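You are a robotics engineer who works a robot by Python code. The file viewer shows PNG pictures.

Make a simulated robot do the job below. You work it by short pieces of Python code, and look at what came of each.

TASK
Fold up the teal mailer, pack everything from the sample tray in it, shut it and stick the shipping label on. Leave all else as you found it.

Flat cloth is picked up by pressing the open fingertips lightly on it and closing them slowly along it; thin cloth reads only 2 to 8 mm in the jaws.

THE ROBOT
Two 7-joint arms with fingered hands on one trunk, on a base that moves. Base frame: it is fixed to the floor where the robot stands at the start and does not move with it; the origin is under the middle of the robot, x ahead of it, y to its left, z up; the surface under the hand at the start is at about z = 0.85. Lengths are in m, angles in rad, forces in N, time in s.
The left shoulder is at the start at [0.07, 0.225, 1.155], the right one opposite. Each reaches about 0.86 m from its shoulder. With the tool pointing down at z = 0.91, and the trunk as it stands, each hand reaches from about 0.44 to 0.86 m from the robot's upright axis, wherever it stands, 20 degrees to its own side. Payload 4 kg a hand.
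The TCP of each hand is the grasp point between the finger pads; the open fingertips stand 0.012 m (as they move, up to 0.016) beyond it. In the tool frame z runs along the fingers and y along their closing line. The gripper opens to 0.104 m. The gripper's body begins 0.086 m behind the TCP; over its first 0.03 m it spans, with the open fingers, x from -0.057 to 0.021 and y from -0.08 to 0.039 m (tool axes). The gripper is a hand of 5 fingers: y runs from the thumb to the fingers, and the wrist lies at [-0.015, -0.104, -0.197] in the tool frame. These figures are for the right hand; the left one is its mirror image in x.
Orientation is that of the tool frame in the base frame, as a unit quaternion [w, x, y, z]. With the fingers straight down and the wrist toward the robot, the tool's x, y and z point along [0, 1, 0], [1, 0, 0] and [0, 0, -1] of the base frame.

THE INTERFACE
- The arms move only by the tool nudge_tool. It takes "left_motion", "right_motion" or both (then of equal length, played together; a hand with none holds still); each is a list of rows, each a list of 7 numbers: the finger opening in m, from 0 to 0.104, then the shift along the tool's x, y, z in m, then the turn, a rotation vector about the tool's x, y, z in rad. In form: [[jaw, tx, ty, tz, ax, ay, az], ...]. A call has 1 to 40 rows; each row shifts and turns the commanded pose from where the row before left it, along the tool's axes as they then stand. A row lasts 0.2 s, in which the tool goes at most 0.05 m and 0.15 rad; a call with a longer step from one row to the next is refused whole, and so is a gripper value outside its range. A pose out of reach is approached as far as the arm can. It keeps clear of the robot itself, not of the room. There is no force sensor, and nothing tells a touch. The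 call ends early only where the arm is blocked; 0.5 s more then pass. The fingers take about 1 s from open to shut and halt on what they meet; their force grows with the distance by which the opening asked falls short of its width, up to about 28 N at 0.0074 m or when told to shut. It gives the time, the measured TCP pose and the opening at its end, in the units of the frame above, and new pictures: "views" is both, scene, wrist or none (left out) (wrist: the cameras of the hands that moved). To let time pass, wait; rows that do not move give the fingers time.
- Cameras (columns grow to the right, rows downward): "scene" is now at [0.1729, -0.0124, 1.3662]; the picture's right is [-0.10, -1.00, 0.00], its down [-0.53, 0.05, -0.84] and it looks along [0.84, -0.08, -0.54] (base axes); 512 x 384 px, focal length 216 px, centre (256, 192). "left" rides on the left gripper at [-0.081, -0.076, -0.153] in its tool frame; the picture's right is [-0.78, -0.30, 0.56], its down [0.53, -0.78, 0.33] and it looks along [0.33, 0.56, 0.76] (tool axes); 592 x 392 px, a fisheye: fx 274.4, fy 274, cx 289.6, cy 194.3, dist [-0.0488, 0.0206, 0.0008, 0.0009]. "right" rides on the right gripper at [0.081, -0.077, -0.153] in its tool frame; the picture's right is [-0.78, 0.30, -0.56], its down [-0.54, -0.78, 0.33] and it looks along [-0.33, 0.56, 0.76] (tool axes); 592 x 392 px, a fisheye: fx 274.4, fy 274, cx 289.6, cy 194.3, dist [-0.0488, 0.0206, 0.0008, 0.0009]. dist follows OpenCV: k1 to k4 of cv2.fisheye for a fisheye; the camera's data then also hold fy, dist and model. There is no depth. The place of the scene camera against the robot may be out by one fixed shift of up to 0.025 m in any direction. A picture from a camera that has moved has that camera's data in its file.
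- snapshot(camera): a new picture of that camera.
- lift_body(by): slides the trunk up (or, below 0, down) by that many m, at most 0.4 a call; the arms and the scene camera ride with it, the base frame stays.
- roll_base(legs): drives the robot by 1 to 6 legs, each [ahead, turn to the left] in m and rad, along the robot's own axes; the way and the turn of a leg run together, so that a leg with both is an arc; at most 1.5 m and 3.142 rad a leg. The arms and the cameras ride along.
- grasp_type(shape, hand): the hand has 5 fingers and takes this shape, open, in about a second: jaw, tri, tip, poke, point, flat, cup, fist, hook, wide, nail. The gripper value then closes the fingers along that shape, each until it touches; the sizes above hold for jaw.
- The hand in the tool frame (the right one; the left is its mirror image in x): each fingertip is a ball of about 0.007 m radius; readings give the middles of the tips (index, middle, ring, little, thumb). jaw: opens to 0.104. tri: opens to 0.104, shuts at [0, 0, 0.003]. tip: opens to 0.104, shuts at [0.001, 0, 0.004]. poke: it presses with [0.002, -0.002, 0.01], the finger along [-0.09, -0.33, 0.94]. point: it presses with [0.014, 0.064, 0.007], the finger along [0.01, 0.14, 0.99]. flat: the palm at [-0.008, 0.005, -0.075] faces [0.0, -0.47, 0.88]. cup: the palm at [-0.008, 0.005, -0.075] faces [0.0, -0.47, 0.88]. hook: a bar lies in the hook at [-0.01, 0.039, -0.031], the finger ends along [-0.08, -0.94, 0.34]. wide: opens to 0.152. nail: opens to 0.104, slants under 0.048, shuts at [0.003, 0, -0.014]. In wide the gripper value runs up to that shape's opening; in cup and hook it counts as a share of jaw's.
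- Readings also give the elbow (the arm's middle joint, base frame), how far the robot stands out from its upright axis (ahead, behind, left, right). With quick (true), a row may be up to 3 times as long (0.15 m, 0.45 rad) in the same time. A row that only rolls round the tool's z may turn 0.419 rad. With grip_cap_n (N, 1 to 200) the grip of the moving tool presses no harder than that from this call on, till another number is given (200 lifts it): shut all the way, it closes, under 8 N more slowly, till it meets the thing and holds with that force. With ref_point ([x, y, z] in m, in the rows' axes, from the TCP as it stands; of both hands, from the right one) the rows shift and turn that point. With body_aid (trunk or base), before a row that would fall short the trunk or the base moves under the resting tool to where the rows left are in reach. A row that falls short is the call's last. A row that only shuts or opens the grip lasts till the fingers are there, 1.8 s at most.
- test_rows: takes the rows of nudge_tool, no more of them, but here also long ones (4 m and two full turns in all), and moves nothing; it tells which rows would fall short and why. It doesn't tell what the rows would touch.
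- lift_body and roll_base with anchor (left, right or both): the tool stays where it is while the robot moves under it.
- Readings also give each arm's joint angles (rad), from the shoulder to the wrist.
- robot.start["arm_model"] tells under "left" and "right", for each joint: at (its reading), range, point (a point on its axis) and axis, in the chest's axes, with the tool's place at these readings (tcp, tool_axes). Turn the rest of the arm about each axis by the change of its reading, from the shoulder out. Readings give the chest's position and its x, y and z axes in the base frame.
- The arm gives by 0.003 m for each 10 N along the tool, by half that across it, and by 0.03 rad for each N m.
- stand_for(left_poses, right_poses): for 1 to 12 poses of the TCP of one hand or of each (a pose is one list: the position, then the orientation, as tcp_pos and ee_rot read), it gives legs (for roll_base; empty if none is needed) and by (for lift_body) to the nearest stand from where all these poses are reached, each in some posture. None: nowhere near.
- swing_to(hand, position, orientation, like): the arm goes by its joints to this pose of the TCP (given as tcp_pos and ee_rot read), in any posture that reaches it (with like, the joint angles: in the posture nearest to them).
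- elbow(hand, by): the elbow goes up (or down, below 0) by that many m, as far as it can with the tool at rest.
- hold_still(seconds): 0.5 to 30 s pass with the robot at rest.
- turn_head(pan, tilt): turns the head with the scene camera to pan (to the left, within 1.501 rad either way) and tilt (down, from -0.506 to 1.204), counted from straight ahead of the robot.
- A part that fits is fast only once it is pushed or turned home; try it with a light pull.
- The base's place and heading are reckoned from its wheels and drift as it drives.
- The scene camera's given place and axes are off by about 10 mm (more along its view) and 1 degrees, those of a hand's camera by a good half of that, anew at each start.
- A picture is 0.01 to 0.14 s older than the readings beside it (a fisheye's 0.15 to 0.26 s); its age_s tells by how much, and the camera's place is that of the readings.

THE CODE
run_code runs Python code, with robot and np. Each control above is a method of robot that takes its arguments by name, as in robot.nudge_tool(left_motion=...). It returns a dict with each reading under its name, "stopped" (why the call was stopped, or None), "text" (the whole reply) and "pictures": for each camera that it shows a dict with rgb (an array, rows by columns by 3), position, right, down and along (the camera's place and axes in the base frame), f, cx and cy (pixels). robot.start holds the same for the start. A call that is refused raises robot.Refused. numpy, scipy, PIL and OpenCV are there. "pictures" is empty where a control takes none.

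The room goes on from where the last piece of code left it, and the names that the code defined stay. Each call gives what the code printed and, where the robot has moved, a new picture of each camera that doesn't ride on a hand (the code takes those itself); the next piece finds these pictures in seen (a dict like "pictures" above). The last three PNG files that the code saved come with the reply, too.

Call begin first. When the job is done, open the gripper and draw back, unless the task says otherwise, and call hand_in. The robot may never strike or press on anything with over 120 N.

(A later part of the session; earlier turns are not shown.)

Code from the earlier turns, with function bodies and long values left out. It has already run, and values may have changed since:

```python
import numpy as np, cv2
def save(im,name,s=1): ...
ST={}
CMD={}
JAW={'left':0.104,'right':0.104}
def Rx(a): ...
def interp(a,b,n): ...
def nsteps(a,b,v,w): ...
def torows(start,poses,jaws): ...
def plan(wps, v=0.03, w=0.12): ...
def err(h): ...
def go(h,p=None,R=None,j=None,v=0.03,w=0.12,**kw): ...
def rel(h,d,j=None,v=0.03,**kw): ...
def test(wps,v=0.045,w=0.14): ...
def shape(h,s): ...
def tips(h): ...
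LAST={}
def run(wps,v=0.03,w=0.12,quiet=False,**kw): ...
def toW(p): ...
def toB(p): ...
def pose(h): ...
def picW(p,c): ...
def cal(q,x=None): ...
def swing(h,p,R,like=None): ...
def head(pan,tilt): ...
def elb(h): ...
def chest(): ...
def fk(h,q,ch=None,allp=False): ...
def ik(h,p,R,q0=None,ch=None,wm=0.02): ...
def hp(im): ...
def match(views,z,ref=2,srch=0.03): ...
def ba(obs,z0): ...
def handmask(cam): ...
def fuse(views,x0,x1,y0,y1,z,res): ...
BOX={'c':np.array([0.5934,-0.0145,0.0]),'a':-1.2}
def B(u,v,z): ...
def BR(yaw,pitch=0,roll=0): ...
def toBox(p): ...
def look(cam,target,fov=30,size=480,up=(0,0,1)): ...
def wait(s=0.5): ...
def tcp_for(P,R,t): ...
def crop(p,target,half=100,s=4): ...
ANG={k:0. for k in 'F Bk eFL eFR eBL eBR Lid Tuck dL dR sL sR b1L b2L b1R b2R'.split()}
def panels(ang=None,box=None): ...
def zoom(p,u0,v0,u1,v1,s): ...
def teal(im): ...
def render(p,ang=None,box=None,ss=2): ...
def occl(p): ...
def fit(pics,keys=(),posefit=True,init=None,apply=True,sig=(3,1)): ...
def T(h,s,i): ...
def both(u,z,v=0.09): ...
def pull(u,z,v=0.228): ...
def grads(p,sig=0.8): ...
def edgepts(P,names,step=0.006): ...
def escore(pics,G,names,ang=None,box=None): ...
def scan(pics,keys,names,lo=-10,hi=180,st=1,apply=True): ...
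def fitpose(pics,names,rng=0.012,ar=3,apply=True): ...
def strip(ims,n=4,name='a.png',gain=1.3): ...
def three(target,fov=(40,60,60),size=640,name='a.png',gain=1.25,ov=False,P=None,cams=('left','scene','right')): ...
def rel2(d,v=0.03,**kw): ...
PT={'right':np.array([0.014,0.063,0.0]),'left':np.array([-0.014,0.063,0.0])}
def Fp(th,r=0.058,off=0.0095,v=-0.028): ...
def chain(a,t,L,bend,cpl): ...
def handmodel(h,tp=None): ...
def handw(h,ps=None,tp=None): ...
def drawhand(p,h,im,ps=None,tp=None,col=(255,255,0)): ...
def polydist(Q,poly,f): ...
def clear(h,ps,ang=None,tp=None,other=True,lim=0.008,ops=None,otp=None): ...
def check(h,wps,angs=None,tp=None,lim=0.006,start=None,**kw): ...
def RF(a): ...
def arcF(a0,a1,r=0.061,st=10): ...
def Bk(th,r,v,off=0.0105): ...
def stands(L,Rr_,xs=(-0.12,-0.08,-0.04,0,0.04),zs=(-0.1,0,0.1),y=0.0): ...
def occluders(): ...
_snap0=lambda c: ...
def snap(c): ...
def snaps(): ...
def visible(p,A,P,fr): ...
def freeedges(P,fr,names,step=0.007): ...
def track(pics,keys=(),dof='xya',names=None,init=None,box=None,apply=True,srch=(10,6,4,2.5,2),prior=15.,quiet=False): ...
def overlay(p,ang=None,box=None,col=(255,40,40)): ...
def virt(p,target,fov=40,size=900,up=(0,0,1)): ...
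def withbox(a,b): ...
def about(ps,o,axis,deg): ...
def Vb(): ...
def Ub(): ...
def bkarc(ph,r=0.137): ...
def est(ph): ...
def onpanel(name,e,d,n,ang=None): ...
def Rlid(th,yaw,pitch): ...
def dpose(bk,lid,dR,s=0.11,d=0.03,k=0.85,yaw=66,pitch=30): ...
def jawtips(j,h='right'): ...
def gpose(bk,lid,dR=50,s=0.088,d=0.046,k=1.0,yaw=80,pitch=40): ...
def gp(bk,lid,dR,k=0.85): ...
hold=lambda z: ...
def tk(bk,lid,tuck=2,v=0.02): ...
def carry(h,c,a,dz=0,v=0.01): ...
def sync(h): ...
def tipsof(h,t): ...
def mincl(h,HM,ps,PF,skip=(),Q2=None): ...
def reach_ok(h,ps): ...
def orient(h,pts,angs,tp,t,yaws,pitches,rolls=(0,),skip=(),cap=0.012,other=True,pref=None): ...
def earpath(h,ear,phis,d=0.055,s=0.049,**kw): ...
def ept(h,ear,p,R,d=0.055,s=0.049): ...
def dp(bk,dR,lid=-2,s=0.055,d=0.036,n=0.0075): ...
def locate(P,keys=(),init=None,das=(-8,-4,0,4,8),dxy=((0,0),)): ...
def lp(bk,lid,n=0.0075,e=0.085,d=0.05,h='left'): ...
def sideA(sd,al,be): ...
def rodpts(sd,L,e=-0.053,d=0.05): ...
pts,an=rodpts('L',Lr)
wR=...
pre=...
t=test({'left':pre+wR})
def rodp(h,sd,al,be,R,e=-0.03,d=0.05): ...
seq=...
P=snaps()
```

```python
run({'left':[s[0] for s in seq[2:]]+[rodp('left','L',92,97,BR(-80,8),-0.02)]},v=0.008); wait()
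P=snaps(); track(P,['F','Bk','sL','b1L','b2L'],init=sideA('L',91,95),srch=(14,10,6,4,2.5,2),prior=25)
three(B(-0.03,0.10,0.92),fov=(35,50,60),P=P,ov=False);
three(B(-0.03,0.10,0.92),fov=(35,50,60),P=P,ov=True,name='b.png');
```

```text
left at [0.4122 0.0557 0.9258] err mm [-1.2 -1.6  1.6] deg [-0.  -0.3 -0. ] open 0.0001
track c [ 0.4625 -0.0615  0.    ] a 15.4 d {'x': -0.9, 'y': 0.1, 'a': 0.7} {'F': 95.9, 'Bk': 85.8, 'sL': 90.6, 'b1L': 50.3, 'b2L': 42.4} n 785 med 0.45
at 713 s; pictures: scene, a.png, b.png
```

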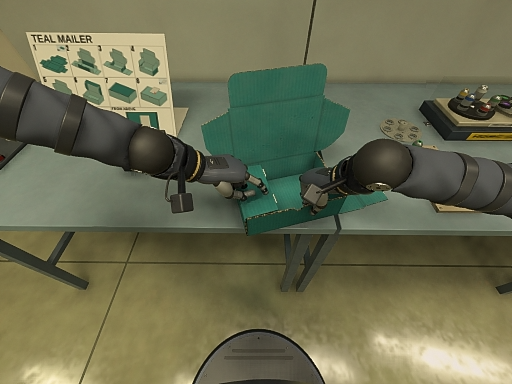

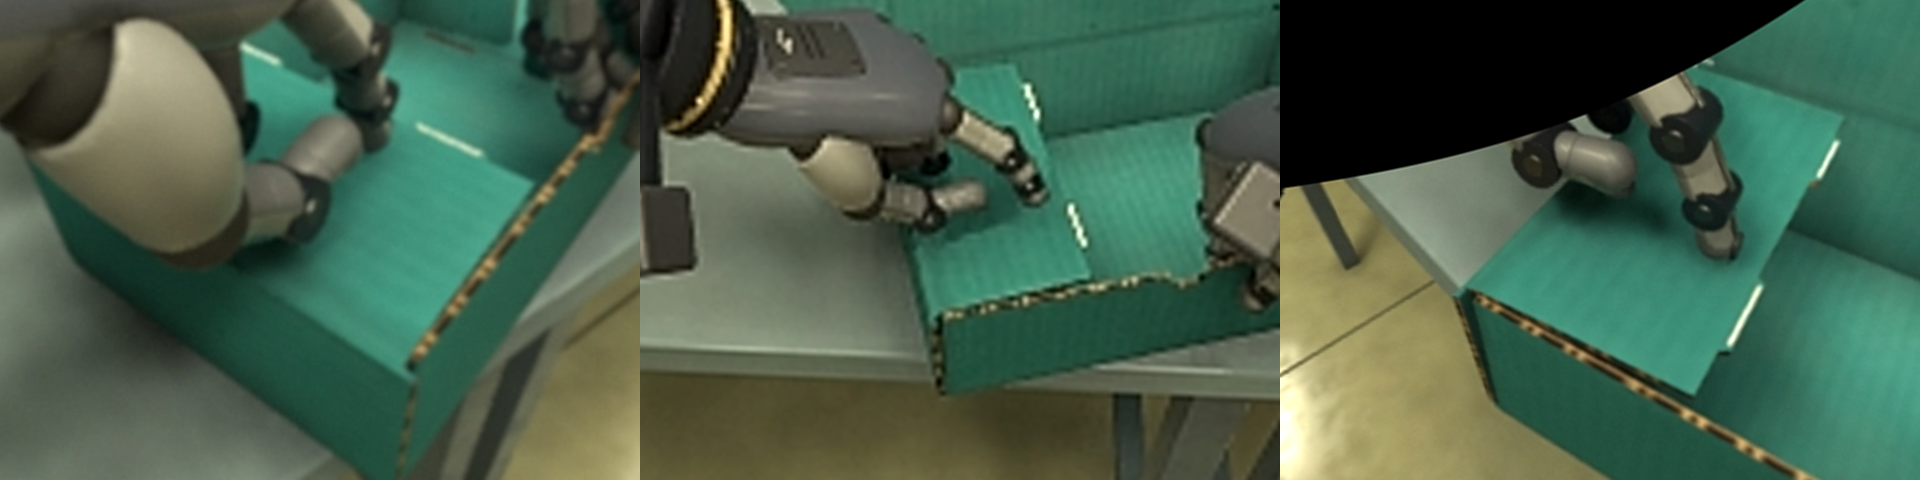

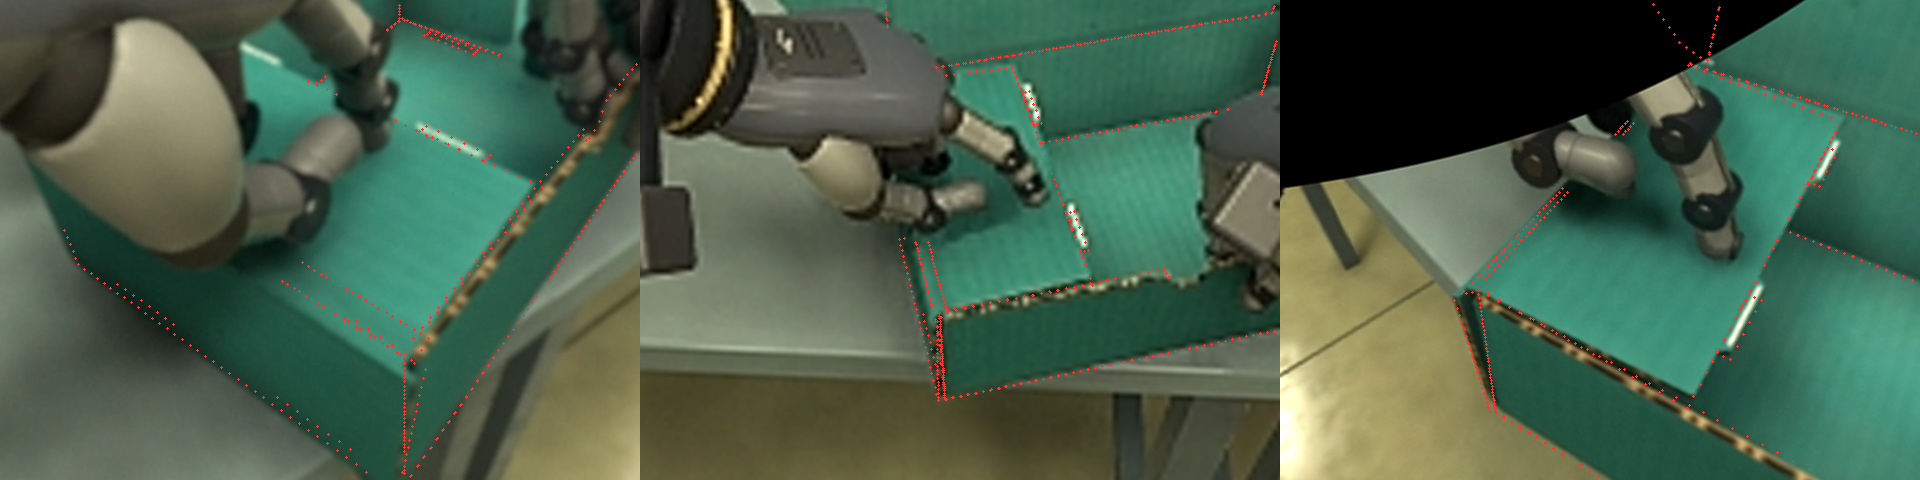

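```python
run({'left':[seq[3][0],seq[2][0],seq[1][0],rodp('left','L',72,48,BR(-75,50),-0.02),rodp('left','L',52,40,BR(-72,55),-0.02)]},v=0.012,quiet=True)
rel('left',[-0.01,0.03,0.02],quiet=True); wait(1)
P=snaps()
best=None
for al in (50,62,74):
    for b1 in (40,60,80):
        a,b=track(P,['sL','b1L','b2L'],init={'sL':al,'b1L':b1,'b2L':5,'F':92},apply=False,quiet=True,srch=(14,10,6,4,2.5),prior=25)
        if best is None or LAST['inl']>best[0]: best=(LAST['inl'],a)
track(P,['F','Bk','sL','b1L','b2L'],init=best[1])
three(B(-0.0,0.14,0.92),fov=(45,70,80),P=P,ov=True);
```

```text
track c [ 0.4638 -0.0618  0.    ] a 15.1 d {'x': 1.2, 'y': -0.2, 'a': -1.0} {'F': 91.6, 'Bk': 85.9, 'sL': 66.9, 'b1L': 95.9, 'b2L': -51.4} n 865 med 0.44
at 719 s; pictures: scene, a.png
```

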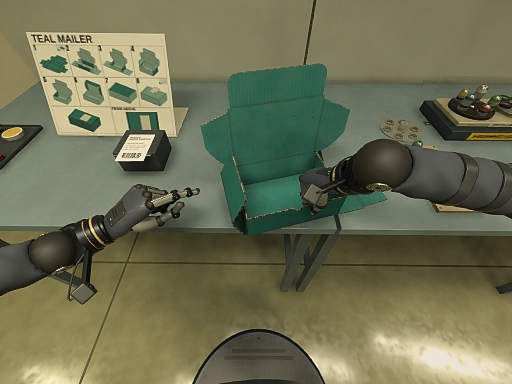

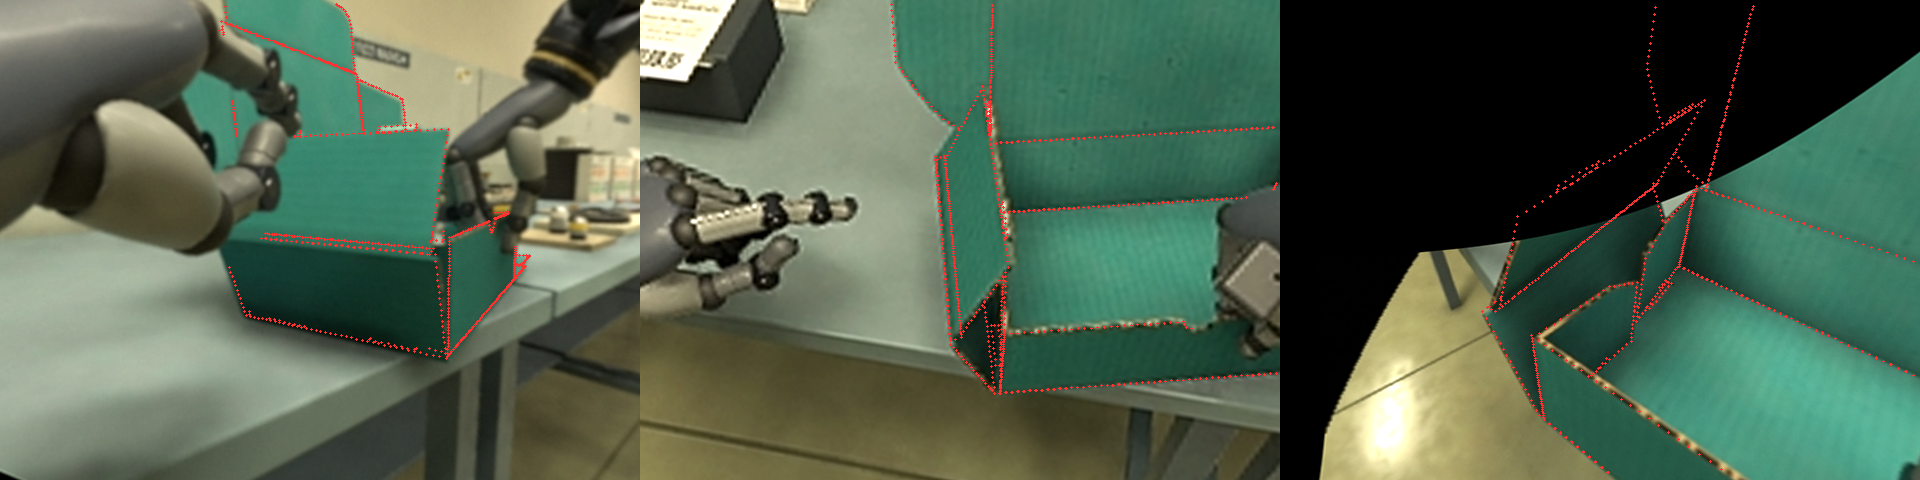

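```python
def sideB(sd,al,be): 
    b1=min(be*0.9,88); return {'s'+sd:al,'b1'+sd:b1,'b2'+sd:be-b1}
ANG.update(sideB('L',66,47)); ANG.update(F=91.6,Bk=86,Lid=-4,dL=-2)
def rollpose(h,al,be,df,zt=None,pitch=None,dist=None,gap=0.0,u0=-0.004):
    sd='L' if h=='left' else 'R'; sg=1 if h=='left' else -1; A=sideB(sd,al,be)
    f=toBox(onpanel('i'+sd,0,df,-0.0098-gap,A)); f=np.array([sg*f[1],f[2]])
    if zt is not None:
        t=toBox(onpanel('s'+sd,0,zt,-0.0102,A)); t=np.array([sg*t[1],t[2]]); d=f-t; pitch=np.degrees(np.arctan2(d[1],-d[0])); dist=np.linalg.norm(d)
    else: t=f-dist*np.array([-np.cos(np.radians(pitch)),np.sin(np.radians(pitch))])
    m=(f+t)/2; R=BR(-90*sg,pitch); j=dist-0.0148
    return (tcp_for(B(u0,sg*m[0],m[1]),R,[0,0,0.003]),R,float(j)),A,pitch
def rollseq(h,a0,b0):
    return [rollpose(h,a0,b0,0.05,pitch=56,dist=0.088,gap=0.02),rollpose(h,a0,b0,0.05,pitch=56,dist=0.088),rollpose(h,80,b0+4,0.05,pitch=54,dist=0.086),rollpose(h,91,58,0.05,zt=0.05),rollpose(h,91,76,0.05,zt=0.05),rollpose(h,91,95,0.05,zt=0.05),rollpose(h,90,115,0.05,zt=0.048),rollpose(h,90,135,0.048,zt=0.044),rollpose(h,90,152,0.045,zt=0.04),rollpose(h,90,166,0.043,zt=0.036),rollpose(h,90,178,0.042,zt=0.033)]
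SQ=rollseq('left',66,47)
for w,A,p in SQ:
    print(round(p),round(w[2],3),round(ik('left',w[0],w[1])[3],2),[c for c in clear('left',w[:2],A,tp=jawtips(w[2],'left'),lim=0.003)])
```

```text
56 0.073 0.57 []
56 0.073 0.58 [('iL', 'idx3', 0), ('iL', 'mid3', -1), ('iL', 'ring3', 3)]
54 0.071 0.57 [('iL', 'idx3', 0), ('iL', 'mid3', -1), ('iL', 'ring3', 3)]
49 0.068 0.57 [('sL', 'th3', 1), ('iL', 'idx3', 0), ('iL', 'mid3', -1), ('iL', 'ring3', 3)]
36 0.064 0.52 [('sL', 'th3', 0), ('iL', 'idx3', 0), ('iL', 'mid3', -1), ('iL', 'ring3', 2)]
23 0.059 0.52 [('sL', 'th3', 0), ('iL', 'idx3', 0), ('iL', 'mid3', -1), ('iL', 'ring3', 2)]
12 0.053 0.54 [('sL', 'th3', 0), ('iL', 'idx3', 0), ('iL', 'mid3', -1), ('iL', 'ring3', 2)]
3 0.043 0.57 [('sL', 'th3', 0), ('iL', 'idx3', -1), ('iL', 'mid3', -1), ('iL', 'ring3', 2)]
-1 0.032 0.59 [('sL', 'th3', 0), ('iL', 'idx3', -1), ('iL', 'mid3', -1), ('iL', 'ring3', 2)]
-2 0.022 0.58 [('sL', 'th3', 0), ('iL', 'idx3', -1), ('iL', 'mid3', -1), ('iL', 'ring3', 1)]
-1 0.014 0.57 [('eFL', 'idx3', -2), ('eBL', 'mid3', 1), ('eBL', 'ring3', 3), ('sL', 'th3', 0), ('iL', 'idx3', 0), ('iL', 'mid3', -1), ('iL', 'ring3', 1), ('iL', 'lit3', 2)]
at 719 s; pictures: none, as the robot has not moved
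```

```python
go('left',SQ[0][0][0]+Vb()*0.05+[0,0,0.02],SQ[0][0][1],quiet=True); shape('left','jaw'); go('left',j=0.073,quiet=True); sync('left')
check('left',[SQ[0][0]]); print(test({'left':[s[0] for s in SQ]}))
run({'left':[s[0] for s in SQ[:5]]},v=0.007,w=0.06,grip_cap_n=28); wait()
P=snaps(); track(P,['F','Bk','sL','b1L'],init=SQ[4][1],srch=(10,6,4,2.5,2),prior=25)
three(B(-0.0,0.10,0.92),fov=(45,70,70),P=P,ov=False);
run({'left':[s[0] for s in SQ[5:7]]},v=0.007,w=0.06); wait()
P=snaps(); track(P,['F','Bk','sL','b2L'],init=SQ[6][1],srch=(10,6,4,2.5,2),prior=25)
three(B(-0.0,0.10,0.91),fov=(45,70,70),P=P,ov=False,name='b.png');
```

```text
every row is in reach
left fingertips at the last pose, as now bent (base frame): [[0.467, -0.224, 0.884], [0.484, -0.222, 0.884], [0.5, -0.221, 0.888], [0.515, -0.22, 0.901], [0.464, -0.135, 0.886]]
left at [0.4349 0.0364 0.929 ] err mm [1.6 0.4 0.9] deg [ 0.2 -0.1 -0.2] open 0.0645
track c [ 0.4627 -0.0611  0.    ] a 15.3 d {'x': -1.0, 'y': 0.7, 'a': 0.7} {'F': 95.5, 'Bk': 85.7, 'sL': 91.6, 'b1L': 66.9} n 762 med 0.46
left at [0.4329 0.0352 0.9138] err mm [-0.8  1.   3.9] deg [-0.1 -0.2  0. ] open 0.051
track c [ 0.4626 -0.0608  0.    ] a 15.6 d {'x': -0.1, 'y': 0.3, 'a': 0.8} {'F': 94.7, 'Bk': 86.2, 'sL': 91.6, 'b2L': 21.4} n 776 med 0.44
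at 731 s; pictures: scene, a.png, b.png
```

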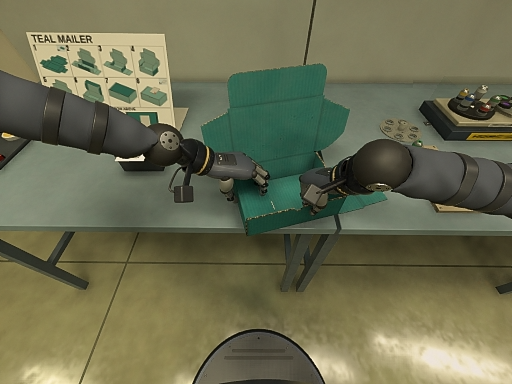

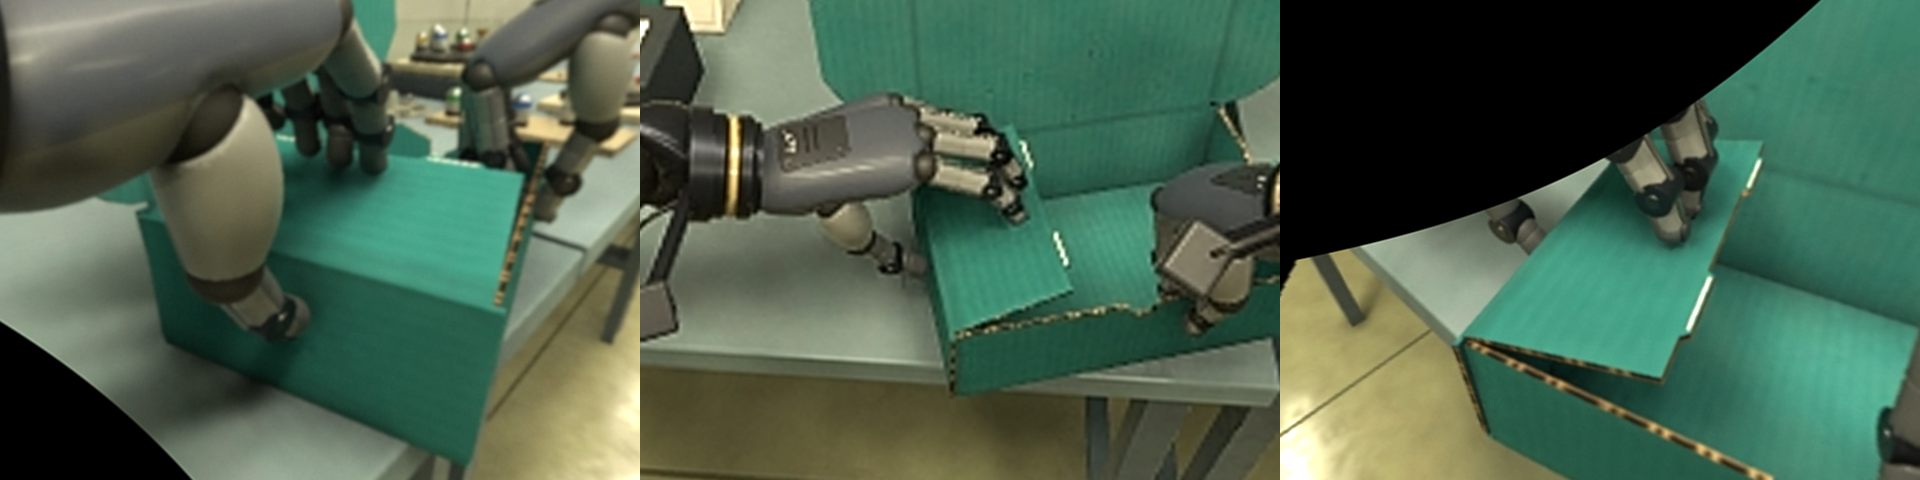

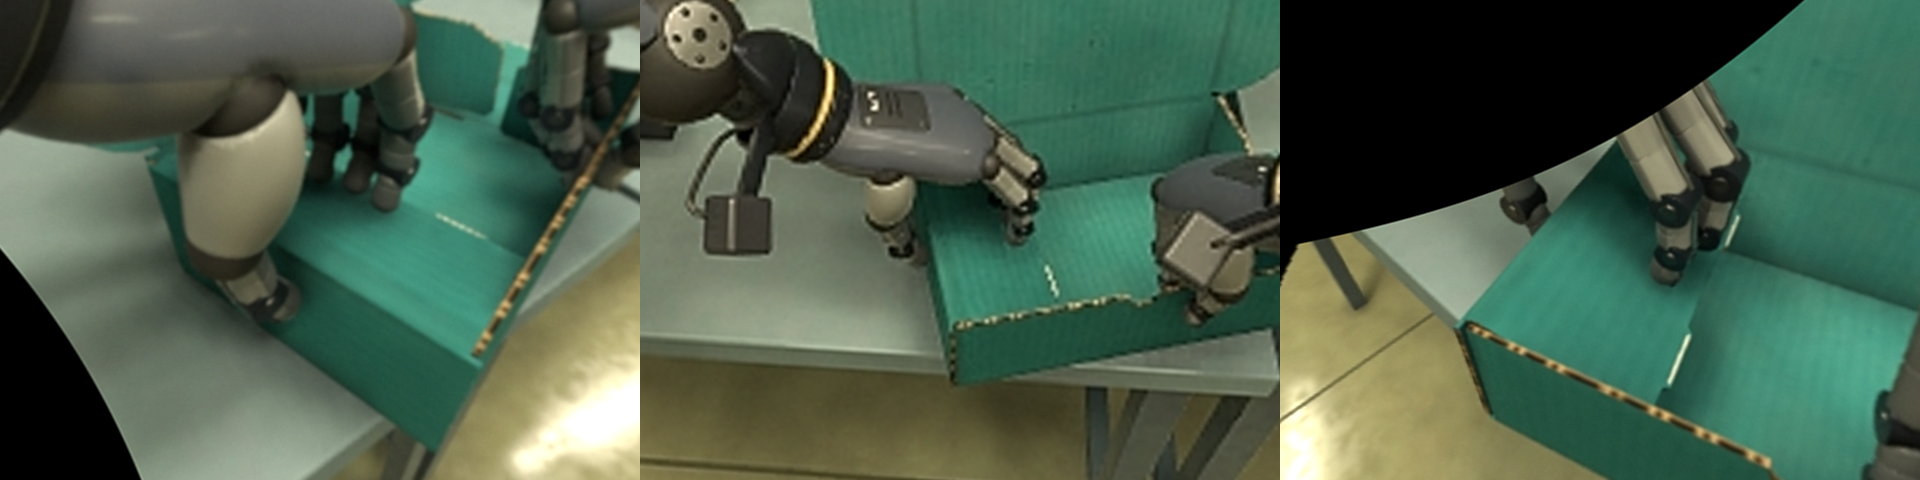

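```python
run({'left':[s[0] for s in SQ[7:9]]},v=0.004,w=0.05); wait(); print([toBox(t) for t in tips('left')])
P=snaps(); track(P,['F','Bk','sL','b2L'],init=SQ[8][1],srch=(10,6,4,2.5,2),prior=25)
three(B(-0.0,0.10,0.885),fov=(35,60,50),P=P,ov=False);
run({'left':[SQ[9][0]]*2},v=0.003,w=0.05); wait(); print([toBox(t) for t in tips('left')])
P=snaps(); track(P,['F','Bk','sL','b2L'],init=SQ[9][1],srch=(10,6,4,2.5,2),prior=25)
three(B(-0.0,0.10,0.885),fov=(35,60,50),P=P,ov=False,name='b.png');
```

```text
left at [0.4317 0.0431 0.8976] err mm [0.4 0.  3. ] deg [ 0.2 -0.2  0.2] open 0.0364
[array([-0.0074,  0.0875,  0.8911]), array([0.0091, 0.0876, 0.8917]), array([0.025 , 0.088 , 0.8951]), array([0.0414, 0.087 , 0.9077]), array([-0.001 ,  0.1313,  0.8931])]
track c [ 0.4626 -0.0601  0.    ] a 15.5 d {'x': 0.0, 'y': 0.7, 'a': -0.0} {'F': 94.4, 'Bk': 86.5, 'sL': 90.4, 'b2L': 60.7} n 716 med 0.39
left at [0.4305 0.0502 0.8927] err mm [0.4 2.5 2.3] deg [-0.  -0.5  0.2] open 0.0193
[array([-0.0085,  0.0976,  0.8875]), array([0.008 , 0.0957, 0.8893]), array([0.024 , 0.097 , 0.8918]), array([0.0406, 0.0972, 0.9045]), array([-0.0029,  0.1298,  0.8899])]
track c [ 0.4633 -0.0634  0.    ] a 15.0 d {'x': 0.7, 'y': -3.3, 'a': -1.9} {'F': 94.6, 'Bk': 87.0, 'sL': 89.2, 'b2L': 86.0} n 741 med 0.39
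at 735 s; pictures: scene, a.png, b.png
```

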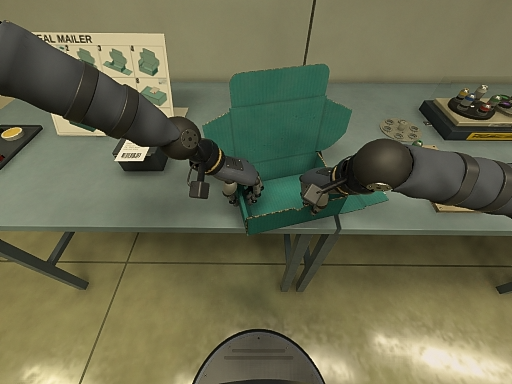

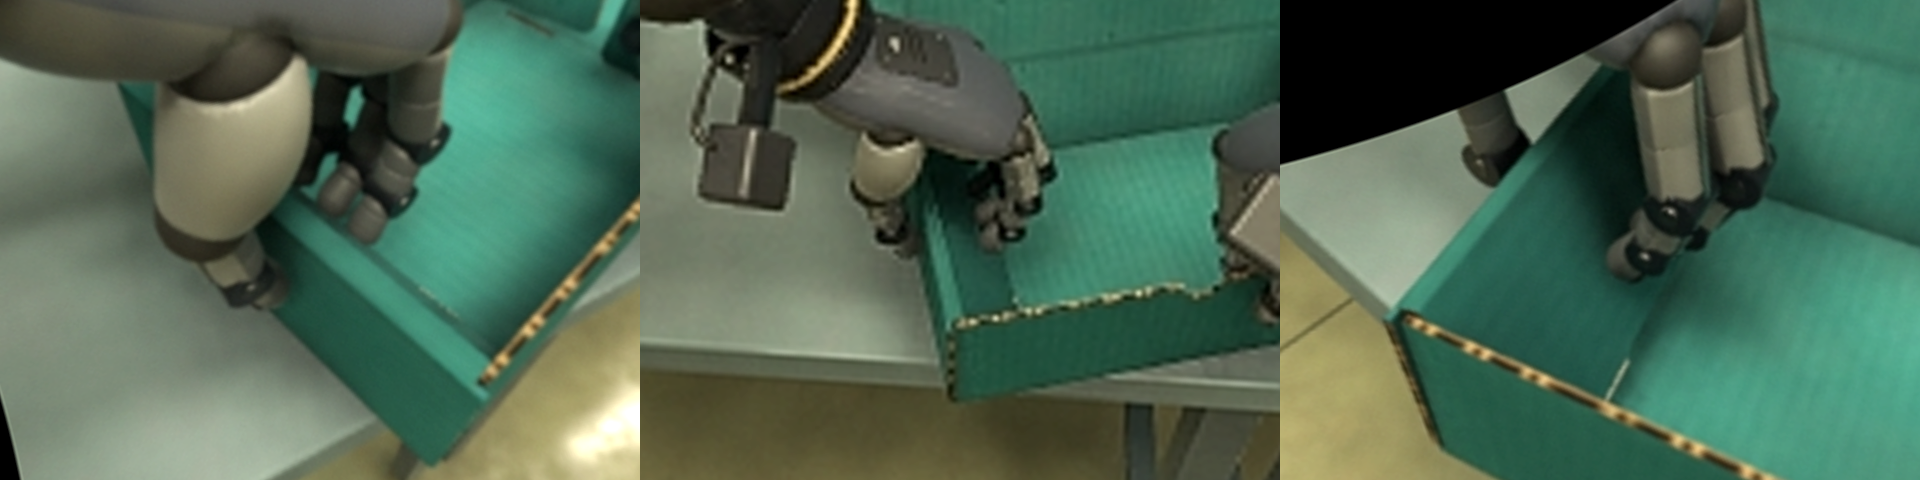

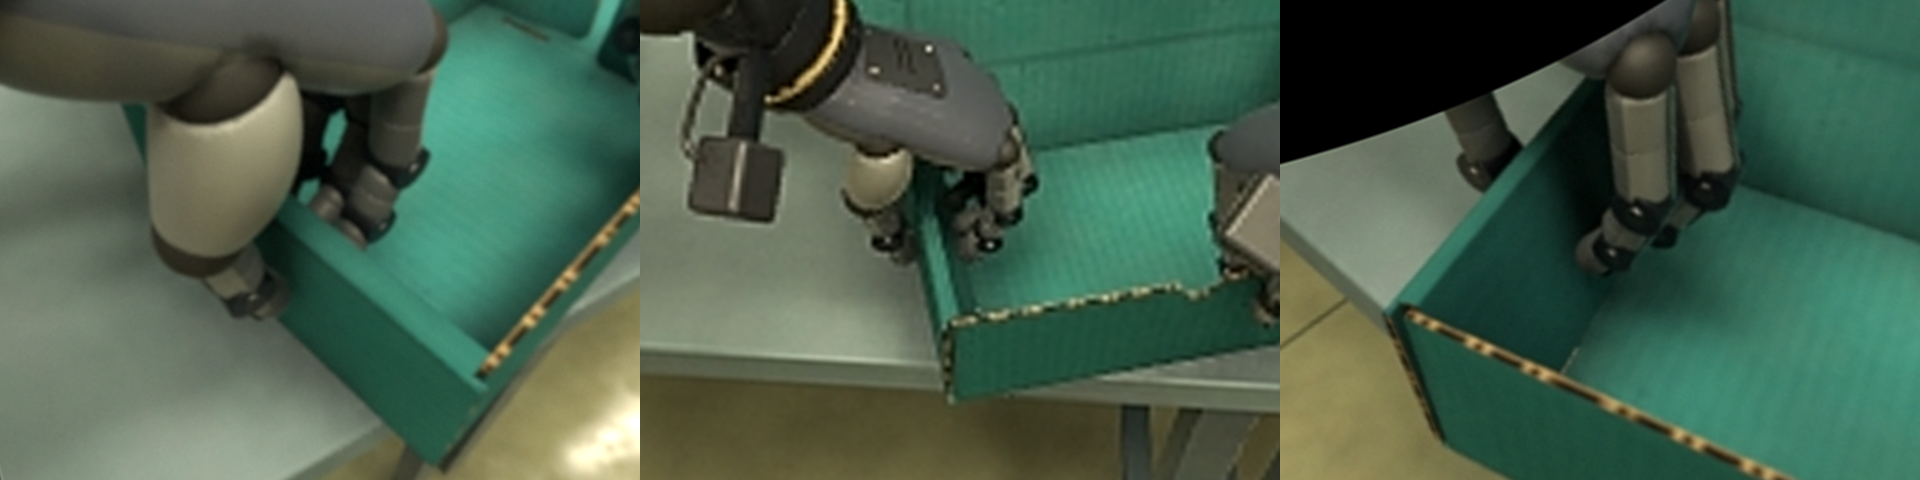

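```python
w=SQ[10][0]
run({'left':[(w[0],w[1],0.013)]*2},v=0.003,w=0.05); wait(); print([toBox(t) for t in tips('left')])
ims=[look('right',B(-0.0,0.11,0.87),40,640)['rgb']]
go('left',j=0.0); wait(1); print([toBox(t) for t in tips('left')])
ims.append(look('right',B(-0.0,0.11,0.87),40,640)['rgb'])
go('left',j=0.03); wait(1)
ims.append(look('right',B(-0.0,0.11,0.87),40,640)['rgb']); strip(ims,3,gain=1.8)
P=snaps(); track(P,['F','Bk','sL','b2L'],init=SQ[10][1],srch=(10,6,4,2.5,2),prior=25)
three(B(-0.0,0.10,0.885),fov=(35,60,50),P=P,ov=False,name='b.png');
```

```text
left at [0.4288 0.0533 0.8888] err mm [-0.1  1.3  1. ] deg [ 0.1 -0.   0.1] open 0.0137
[array([-0.0082,  0.1088,  0.8874]), array([0.0073, 0.108 , 0.8872]), array([0.0252, 0.1074, 0.8892]), array([0.039 , 0.1078, 0.9026]), array([-0.0025,  0.133 ,  0.8887])]
left at [0.4281 0.0541 0.8892] err mm [-0.8  2.1  1.4] deg [ 0.1 -0.  -0.2] open 0.0103
[array([-0.0073,  0.1134,  0.8863]), array([0.0069, 0.1114, 0.8868]), array([0.0238, 0.1118, 0.8906]), array([0.0388, 0.1125, 0.9009]), array([-0.0033,  0.1306,  0.8883])]
left at [0.4295 0.0514 0.8885] err mm [ 0.6 -0.6  0.7] deg [ 0.  -0.   0.1] open 0.0304
track c [ 0.4625 -0.0636  0.    ] a 15.4 d {'x': -0.8, 'y': -0.1, 'a': 1.4} {'F': 95.2, 'Bk': 86.9, 'sL': 87.5, 'b2L': 99.5} n 756 med 0.42
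at 741 s; pictures: scene, a.png, b.png
```

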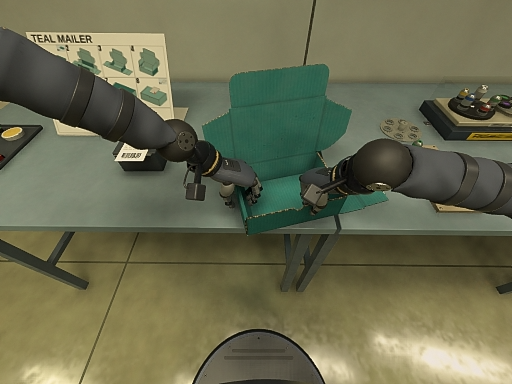

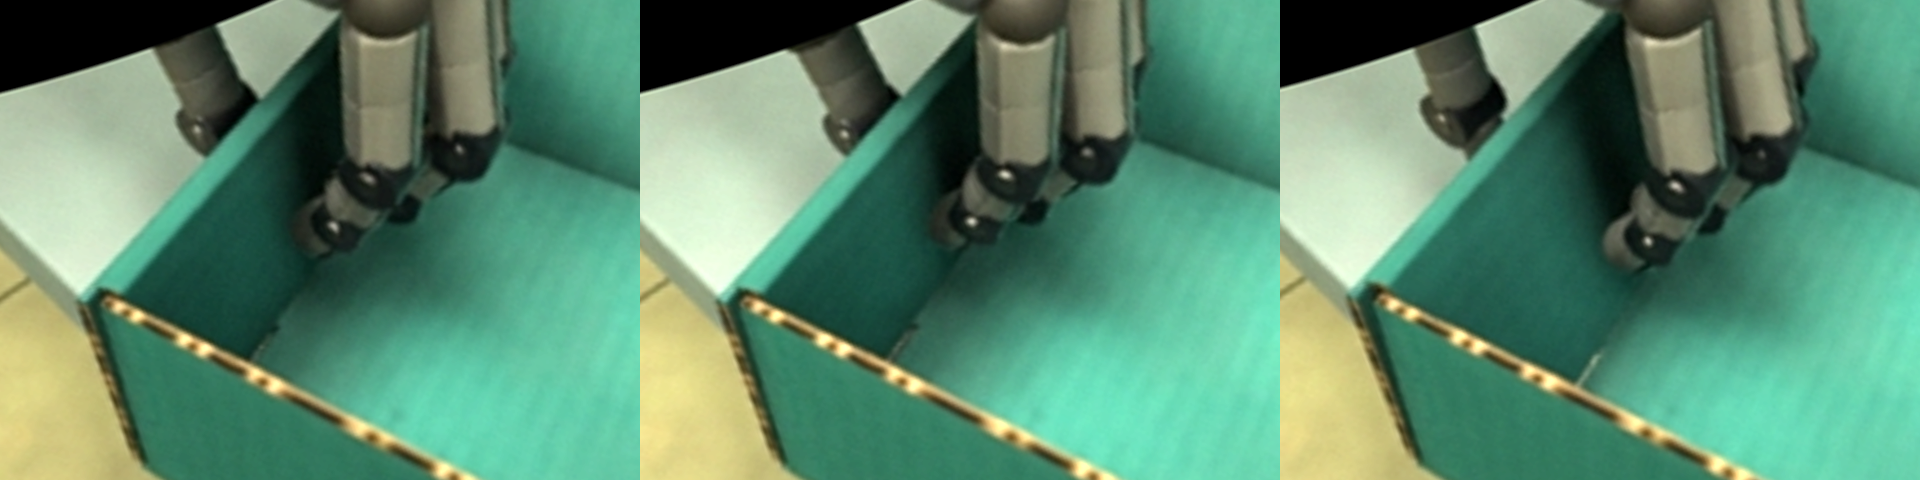

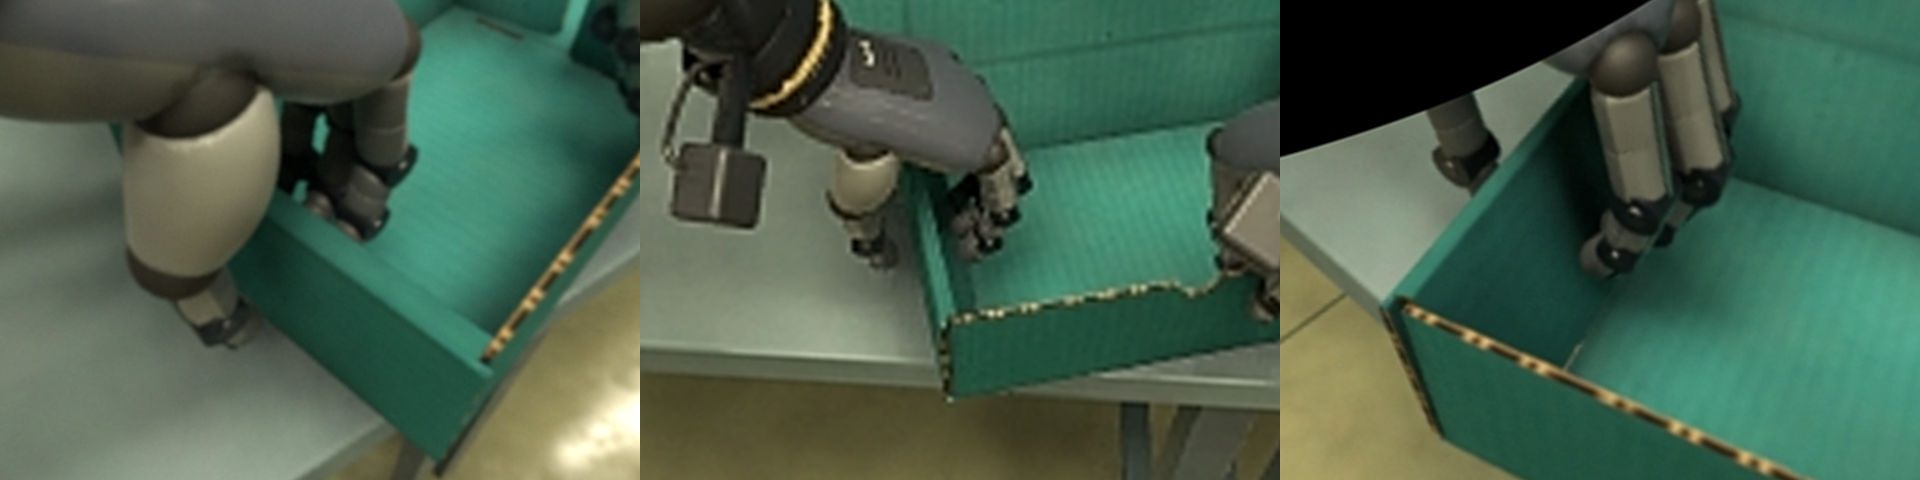

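```python
go('left',j=0.07); wait(2)
P=snaps(); track(P,['F','Bk','sL','b2L'],init=SQ[10][1],srch=(10,6,4,2.5,2),prior=25)
three(B(-0.0,0.10,0.885),fov=(35,60,50),P=P,ov=False,name='a.png',gain=1.6);
```

```text
left at [0.4293 0.0518 0.8883] err mm [ 0.4 -0.2  0.5] deg [ 0.  -0.   0.1] open 0.0725
track c [ 0.4623 -0.063   0.    ] a 15.4 d {'x': -0.2, 'y': 0.6, 'a': -0.0} {'F': 95.2, 'Bk': 86.9, 'sL': 86.6, 'b2L': 95.1} n 738 med 0.36
at 744 s; pictures: scene, a.png
```

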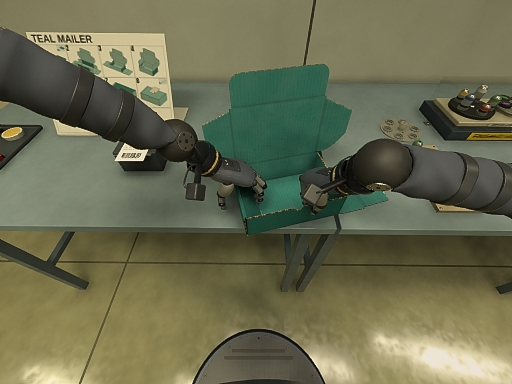

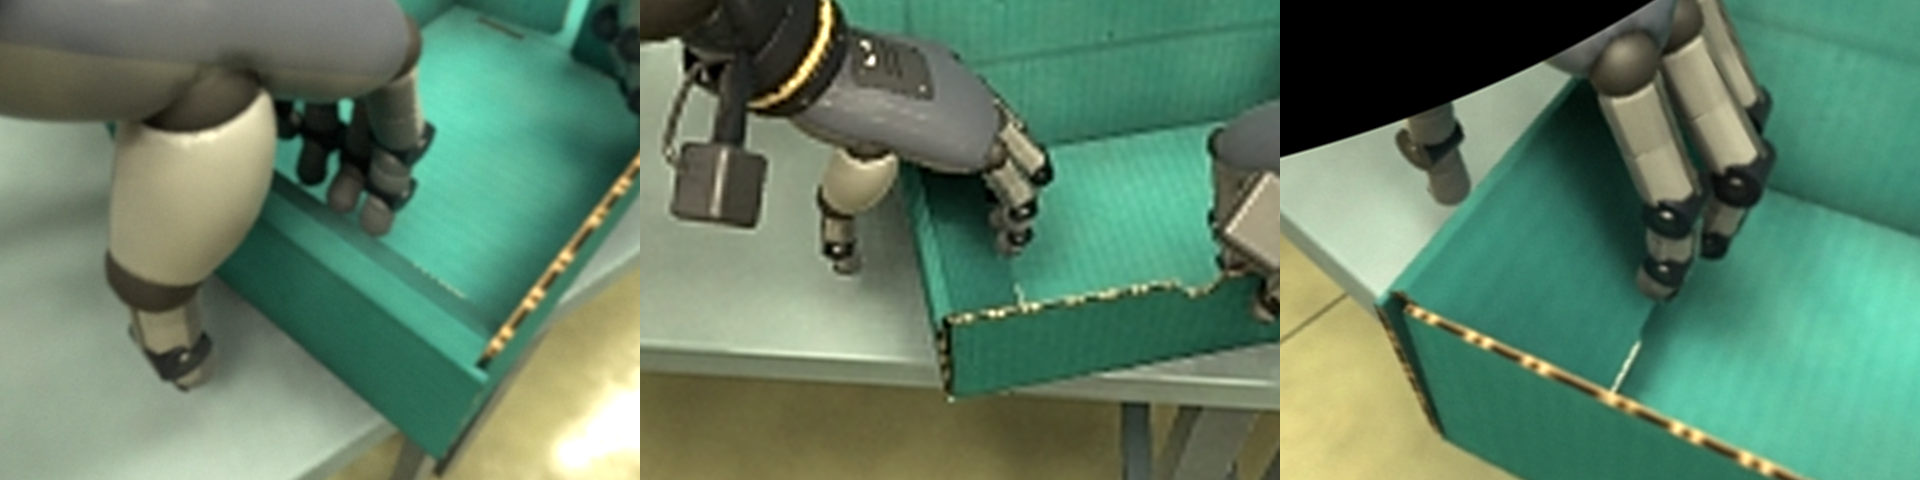

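```python
w=SQ[10][0]; up=np.array([0,0,1.])
def tabview(cam='right',sg=1,fov=30): return look(cam,B(-0.02,sg*0.115,0.858),fov,640)['rgb']
run({'left':[(w[0]+up*0.004,w[1],0.035),(w[0]+up*0.004,w[1],0.02),(w[0]+up*0.004,w[1],0.011),(w[0]+up*0.004,w[1],0.011)]},v=0.003); wait()
ims=[tabview()]
go('left',w[0]-up*0.004,v=0.002); wait(); ims.append(tabview())
go('left',j=0.0); go('left',w[0]-up*0.012,v=0.002); wait(); ims.append(tabview())
go('left',w[0]-up*0.015,j=0.012,v=0.002); wait(); ims.append(tabview())
go('left',j=0.02); wait(); ims.append(tabview())
go('left',j=0.045); wait(1); ims.append(tabview())
strip(ims,3,gain=1.9)
```

```text
left at [0.4287 0.0535 0.8932] err mm [-0.2  1.5  1.4] deg [ 0.1 -0.   0.1] open 0.0281
left at [0.4289 0.0557 0.8893] err mm [0.  3.7 5.5] deg [ 0.1 -0.2  0.1] open 0.0147
left at [0.4282 0.054  0.8875] err mm [-0.7  2.   3.7] deg [-0.  -0.4 -0.1] open 0.0121
left at [0.429  0.0552 0.8869] err mm [ 0.1  3.2 11.1] deg [-0.1 -0.8 -0.1] open 0.0113
left at [0.4298 0.0526 0.8748] err mm [0.9 0.6 2. ] deg [ 0.1 -0.1 -0. ] open 0.014
left at [0.4289 0.052  0.8734] err mm [-0.   0.   0.6] deg [ 0.1 -0.   0.1] open 0.0196
left at [0.4288 0.0524 0.8735] err mm [-0.1  0.4  0.7] deg [ 0.1 -0.2  0.1] open 0.0454
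at 758 s; pictures: scene, a.png
```

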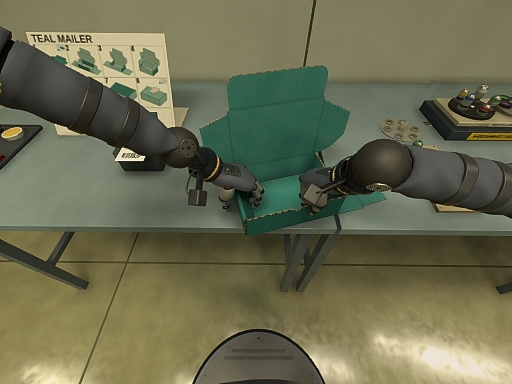

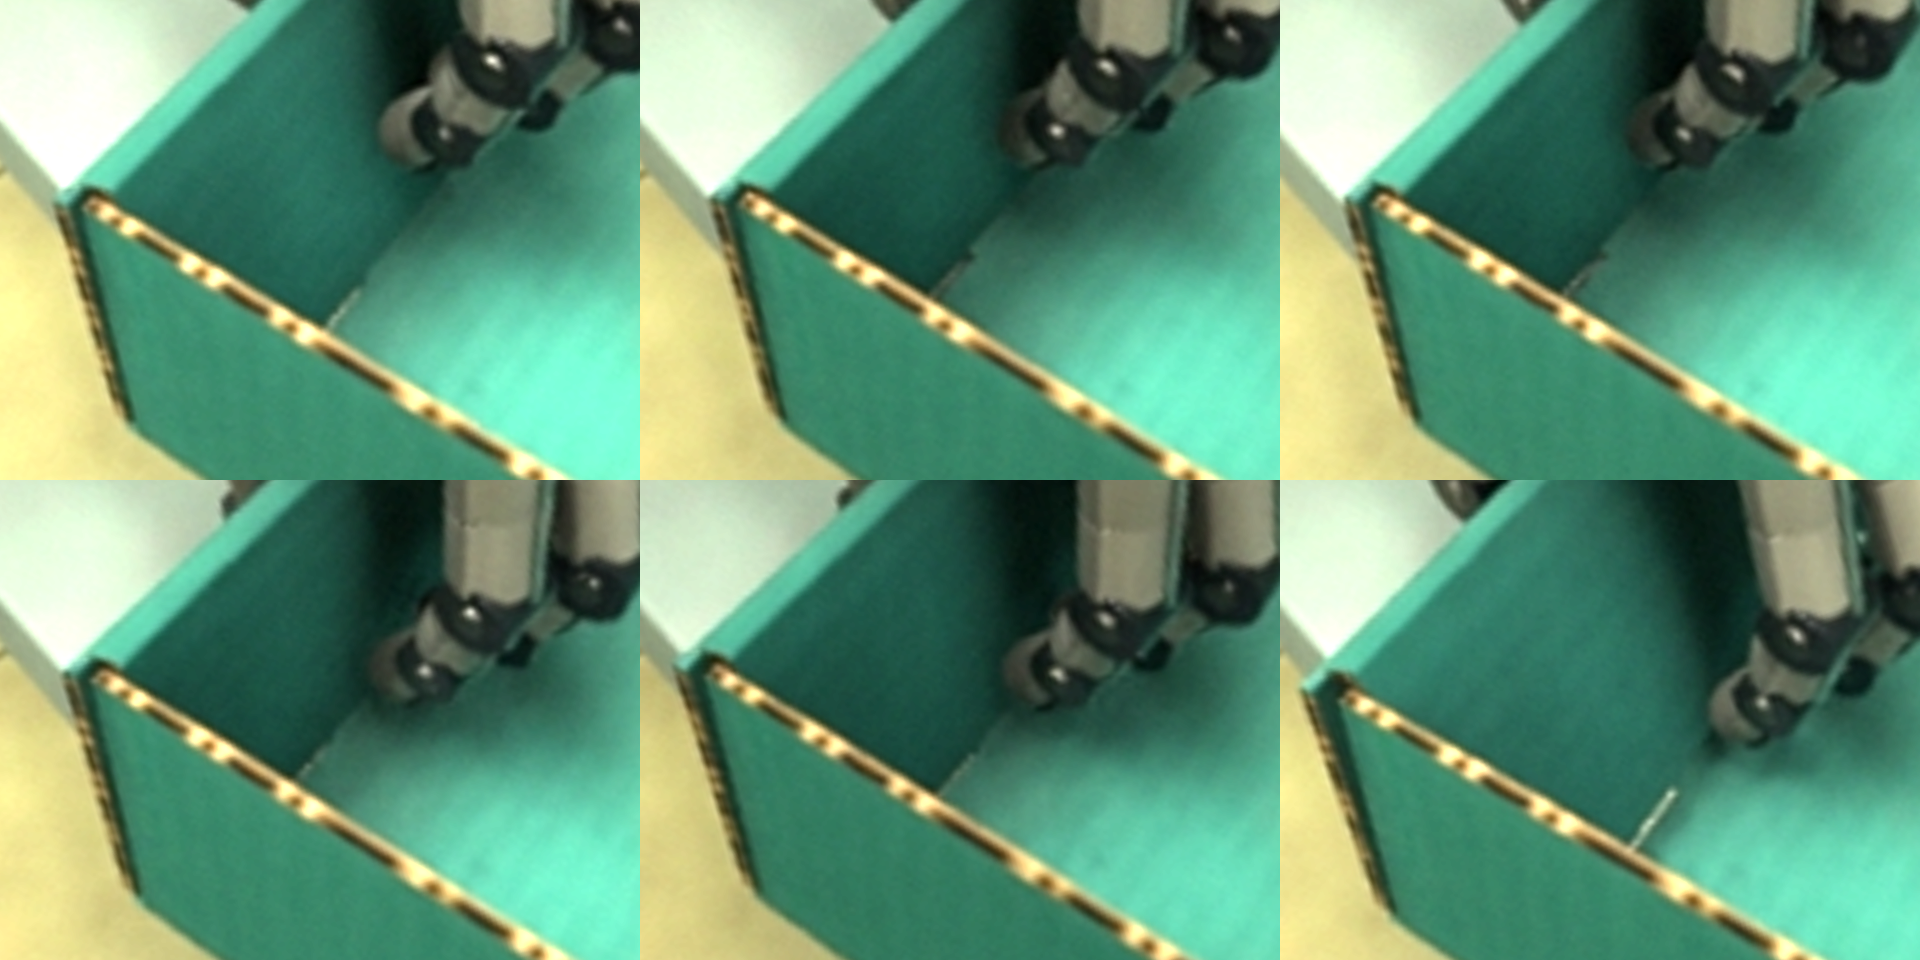

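```python
run({'left':[(w[0]-up*0.008,w[1],0.03),(w[0]-up*0.008,w[1],0.0)]},v=0.003); wait()
go('right',j=0.045,quiet=True); rel('right',[0,0,0.09],v=0.02,quiet=True); sync('right')
ANG.update(sideB('L',90,180)); ANG['F']=92
carry('left',[0.485,-0.05],0.0); wait()
go('right',[0.45,-0.17,1.0],BR(60,10),quiet=True)
P=snaps(); locate(P,['F','Bk','Lid','sL'],das=(-3,0,3,6))
three(B(-0.0,0.05,0.885),fov=(50,80,60),P=P,ov=True);
```

```text
left at [0.4302 0.0551 0.8795] err mm [ 1.3  3.1 -0.3] deg [ 0.1 -0.   0.1] open 0.0176
left at [0.4825 0.0712 0.8813] err mm [-0.8  1.4  1.5] deg [-0.1 -0.3  0.1] open 0.0104
track c [ 0.5033 -0.0533  0.    ] a 8.8 d {'x': 1.4, 'y': -0.4, 'a': 1.6} {'F': 94.0, 'Bk': 87.8, 'Lid': -2.7, 'sL': 88.5} n 995 med 0.47
at 767 s; pictures: scene, a.png
```

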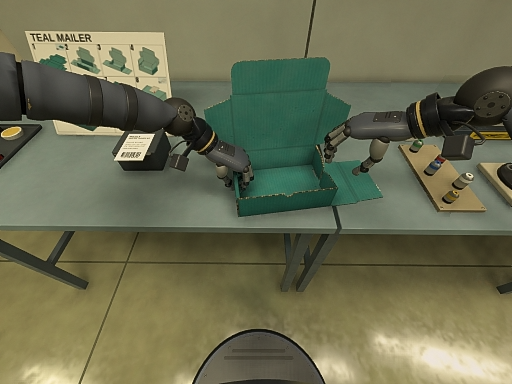

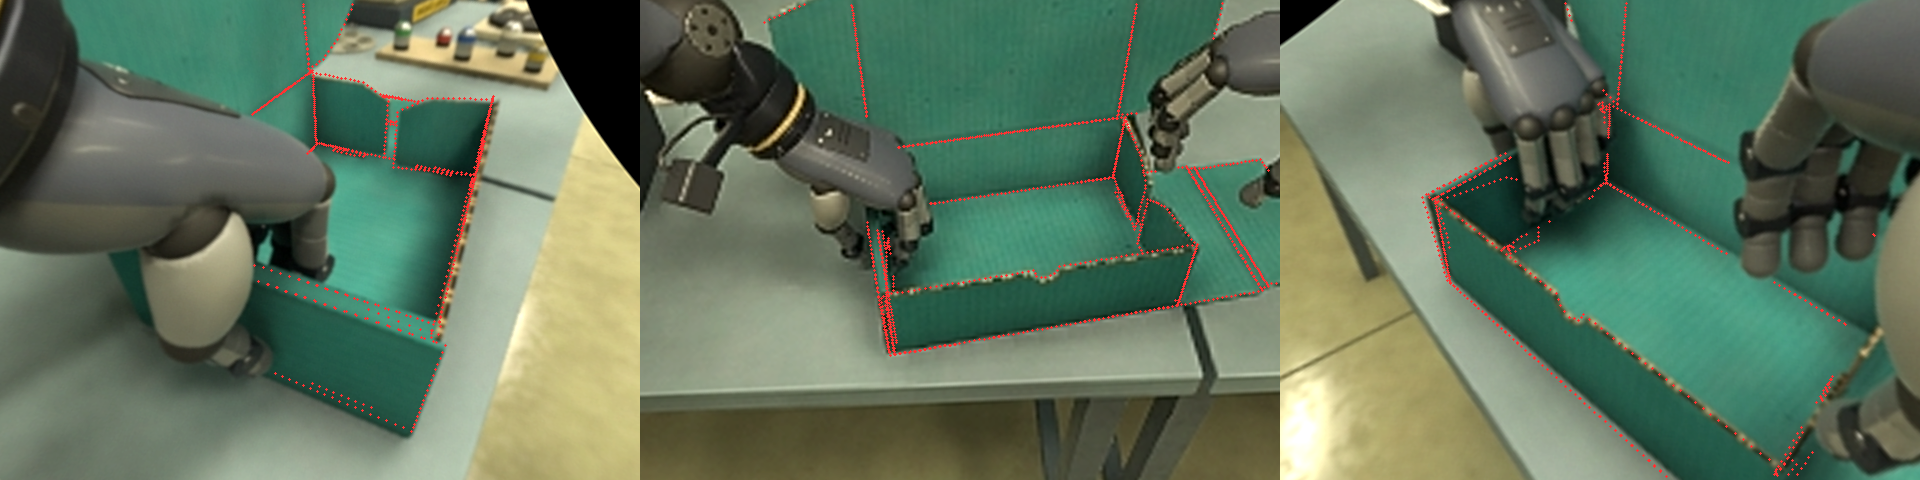

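```python
import inspect
print(BOX, ANG)
print(pose('left'), JAW)
import os
print(sorted(os.listdir('.')))
```

```text
{'c': array([ 0.5033, -0.0533,  0.    ]), 'a': np.float64(8.771385669340804)} {'F': np.float64(94.02003625905968), 'Bk': np.float64(87.76911937969996), 'eFL': np.float64(97.35338713631955), 'eFR': 95, 'eBL': np.float64(94.75471760674851), 'eBR': 95, 'Lid': np.float64(-2.685415265704883), 'Tuck': np.float64(2.6096749589090464), 'dL': -2, 'dR': 30, 'sL': np.float64(88.49260141251757), 'sR': 0.0, 'b1L': 88, 'b2L': 92, 'b1R': 0.0, 'b2R': 0.0}
(array([0.4823, 0.0706, 0.8815]), array([[ 1.    , -0.0025,  0.0049],
       [-0.0026, -0.9999,  0.0144],
       [ 0.0049, -0.0144, -0.9999]])) {'left': 0.0, 'right': 0.045}
['.link', '.mark', '.new', '.shown', 'a.png', 'b.png', 'c.png', 'left.png', 'lib.py', 'lib10.py', 'lib11.py', 'lib2.py', 'lib3.py', 'lib4.py', 'lib5.py', 'lib6.py', 'lib7.py', 'lib8.py', 'lib9.py', 'now.json', 'pics', 'printed.txt', 'right.png', 's.png']
at 767 s; pictures: none, as the robot has not moved
```

```python
P=snaps()
save(P['scene']['rgb'],'s.png') if False else None
three(B(0,0.11,0.04) if False else np.array(B(0,0.11,0.885)),fov=(60,80,60),P=P)
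print(B(0,0.11,0.04),B(0,0.11,0.885))
```

```text
[0.4865 0.0554 0.04  ] [0.4865 0.0554 0.885 ]
at 767 s; pictures: a.png
```

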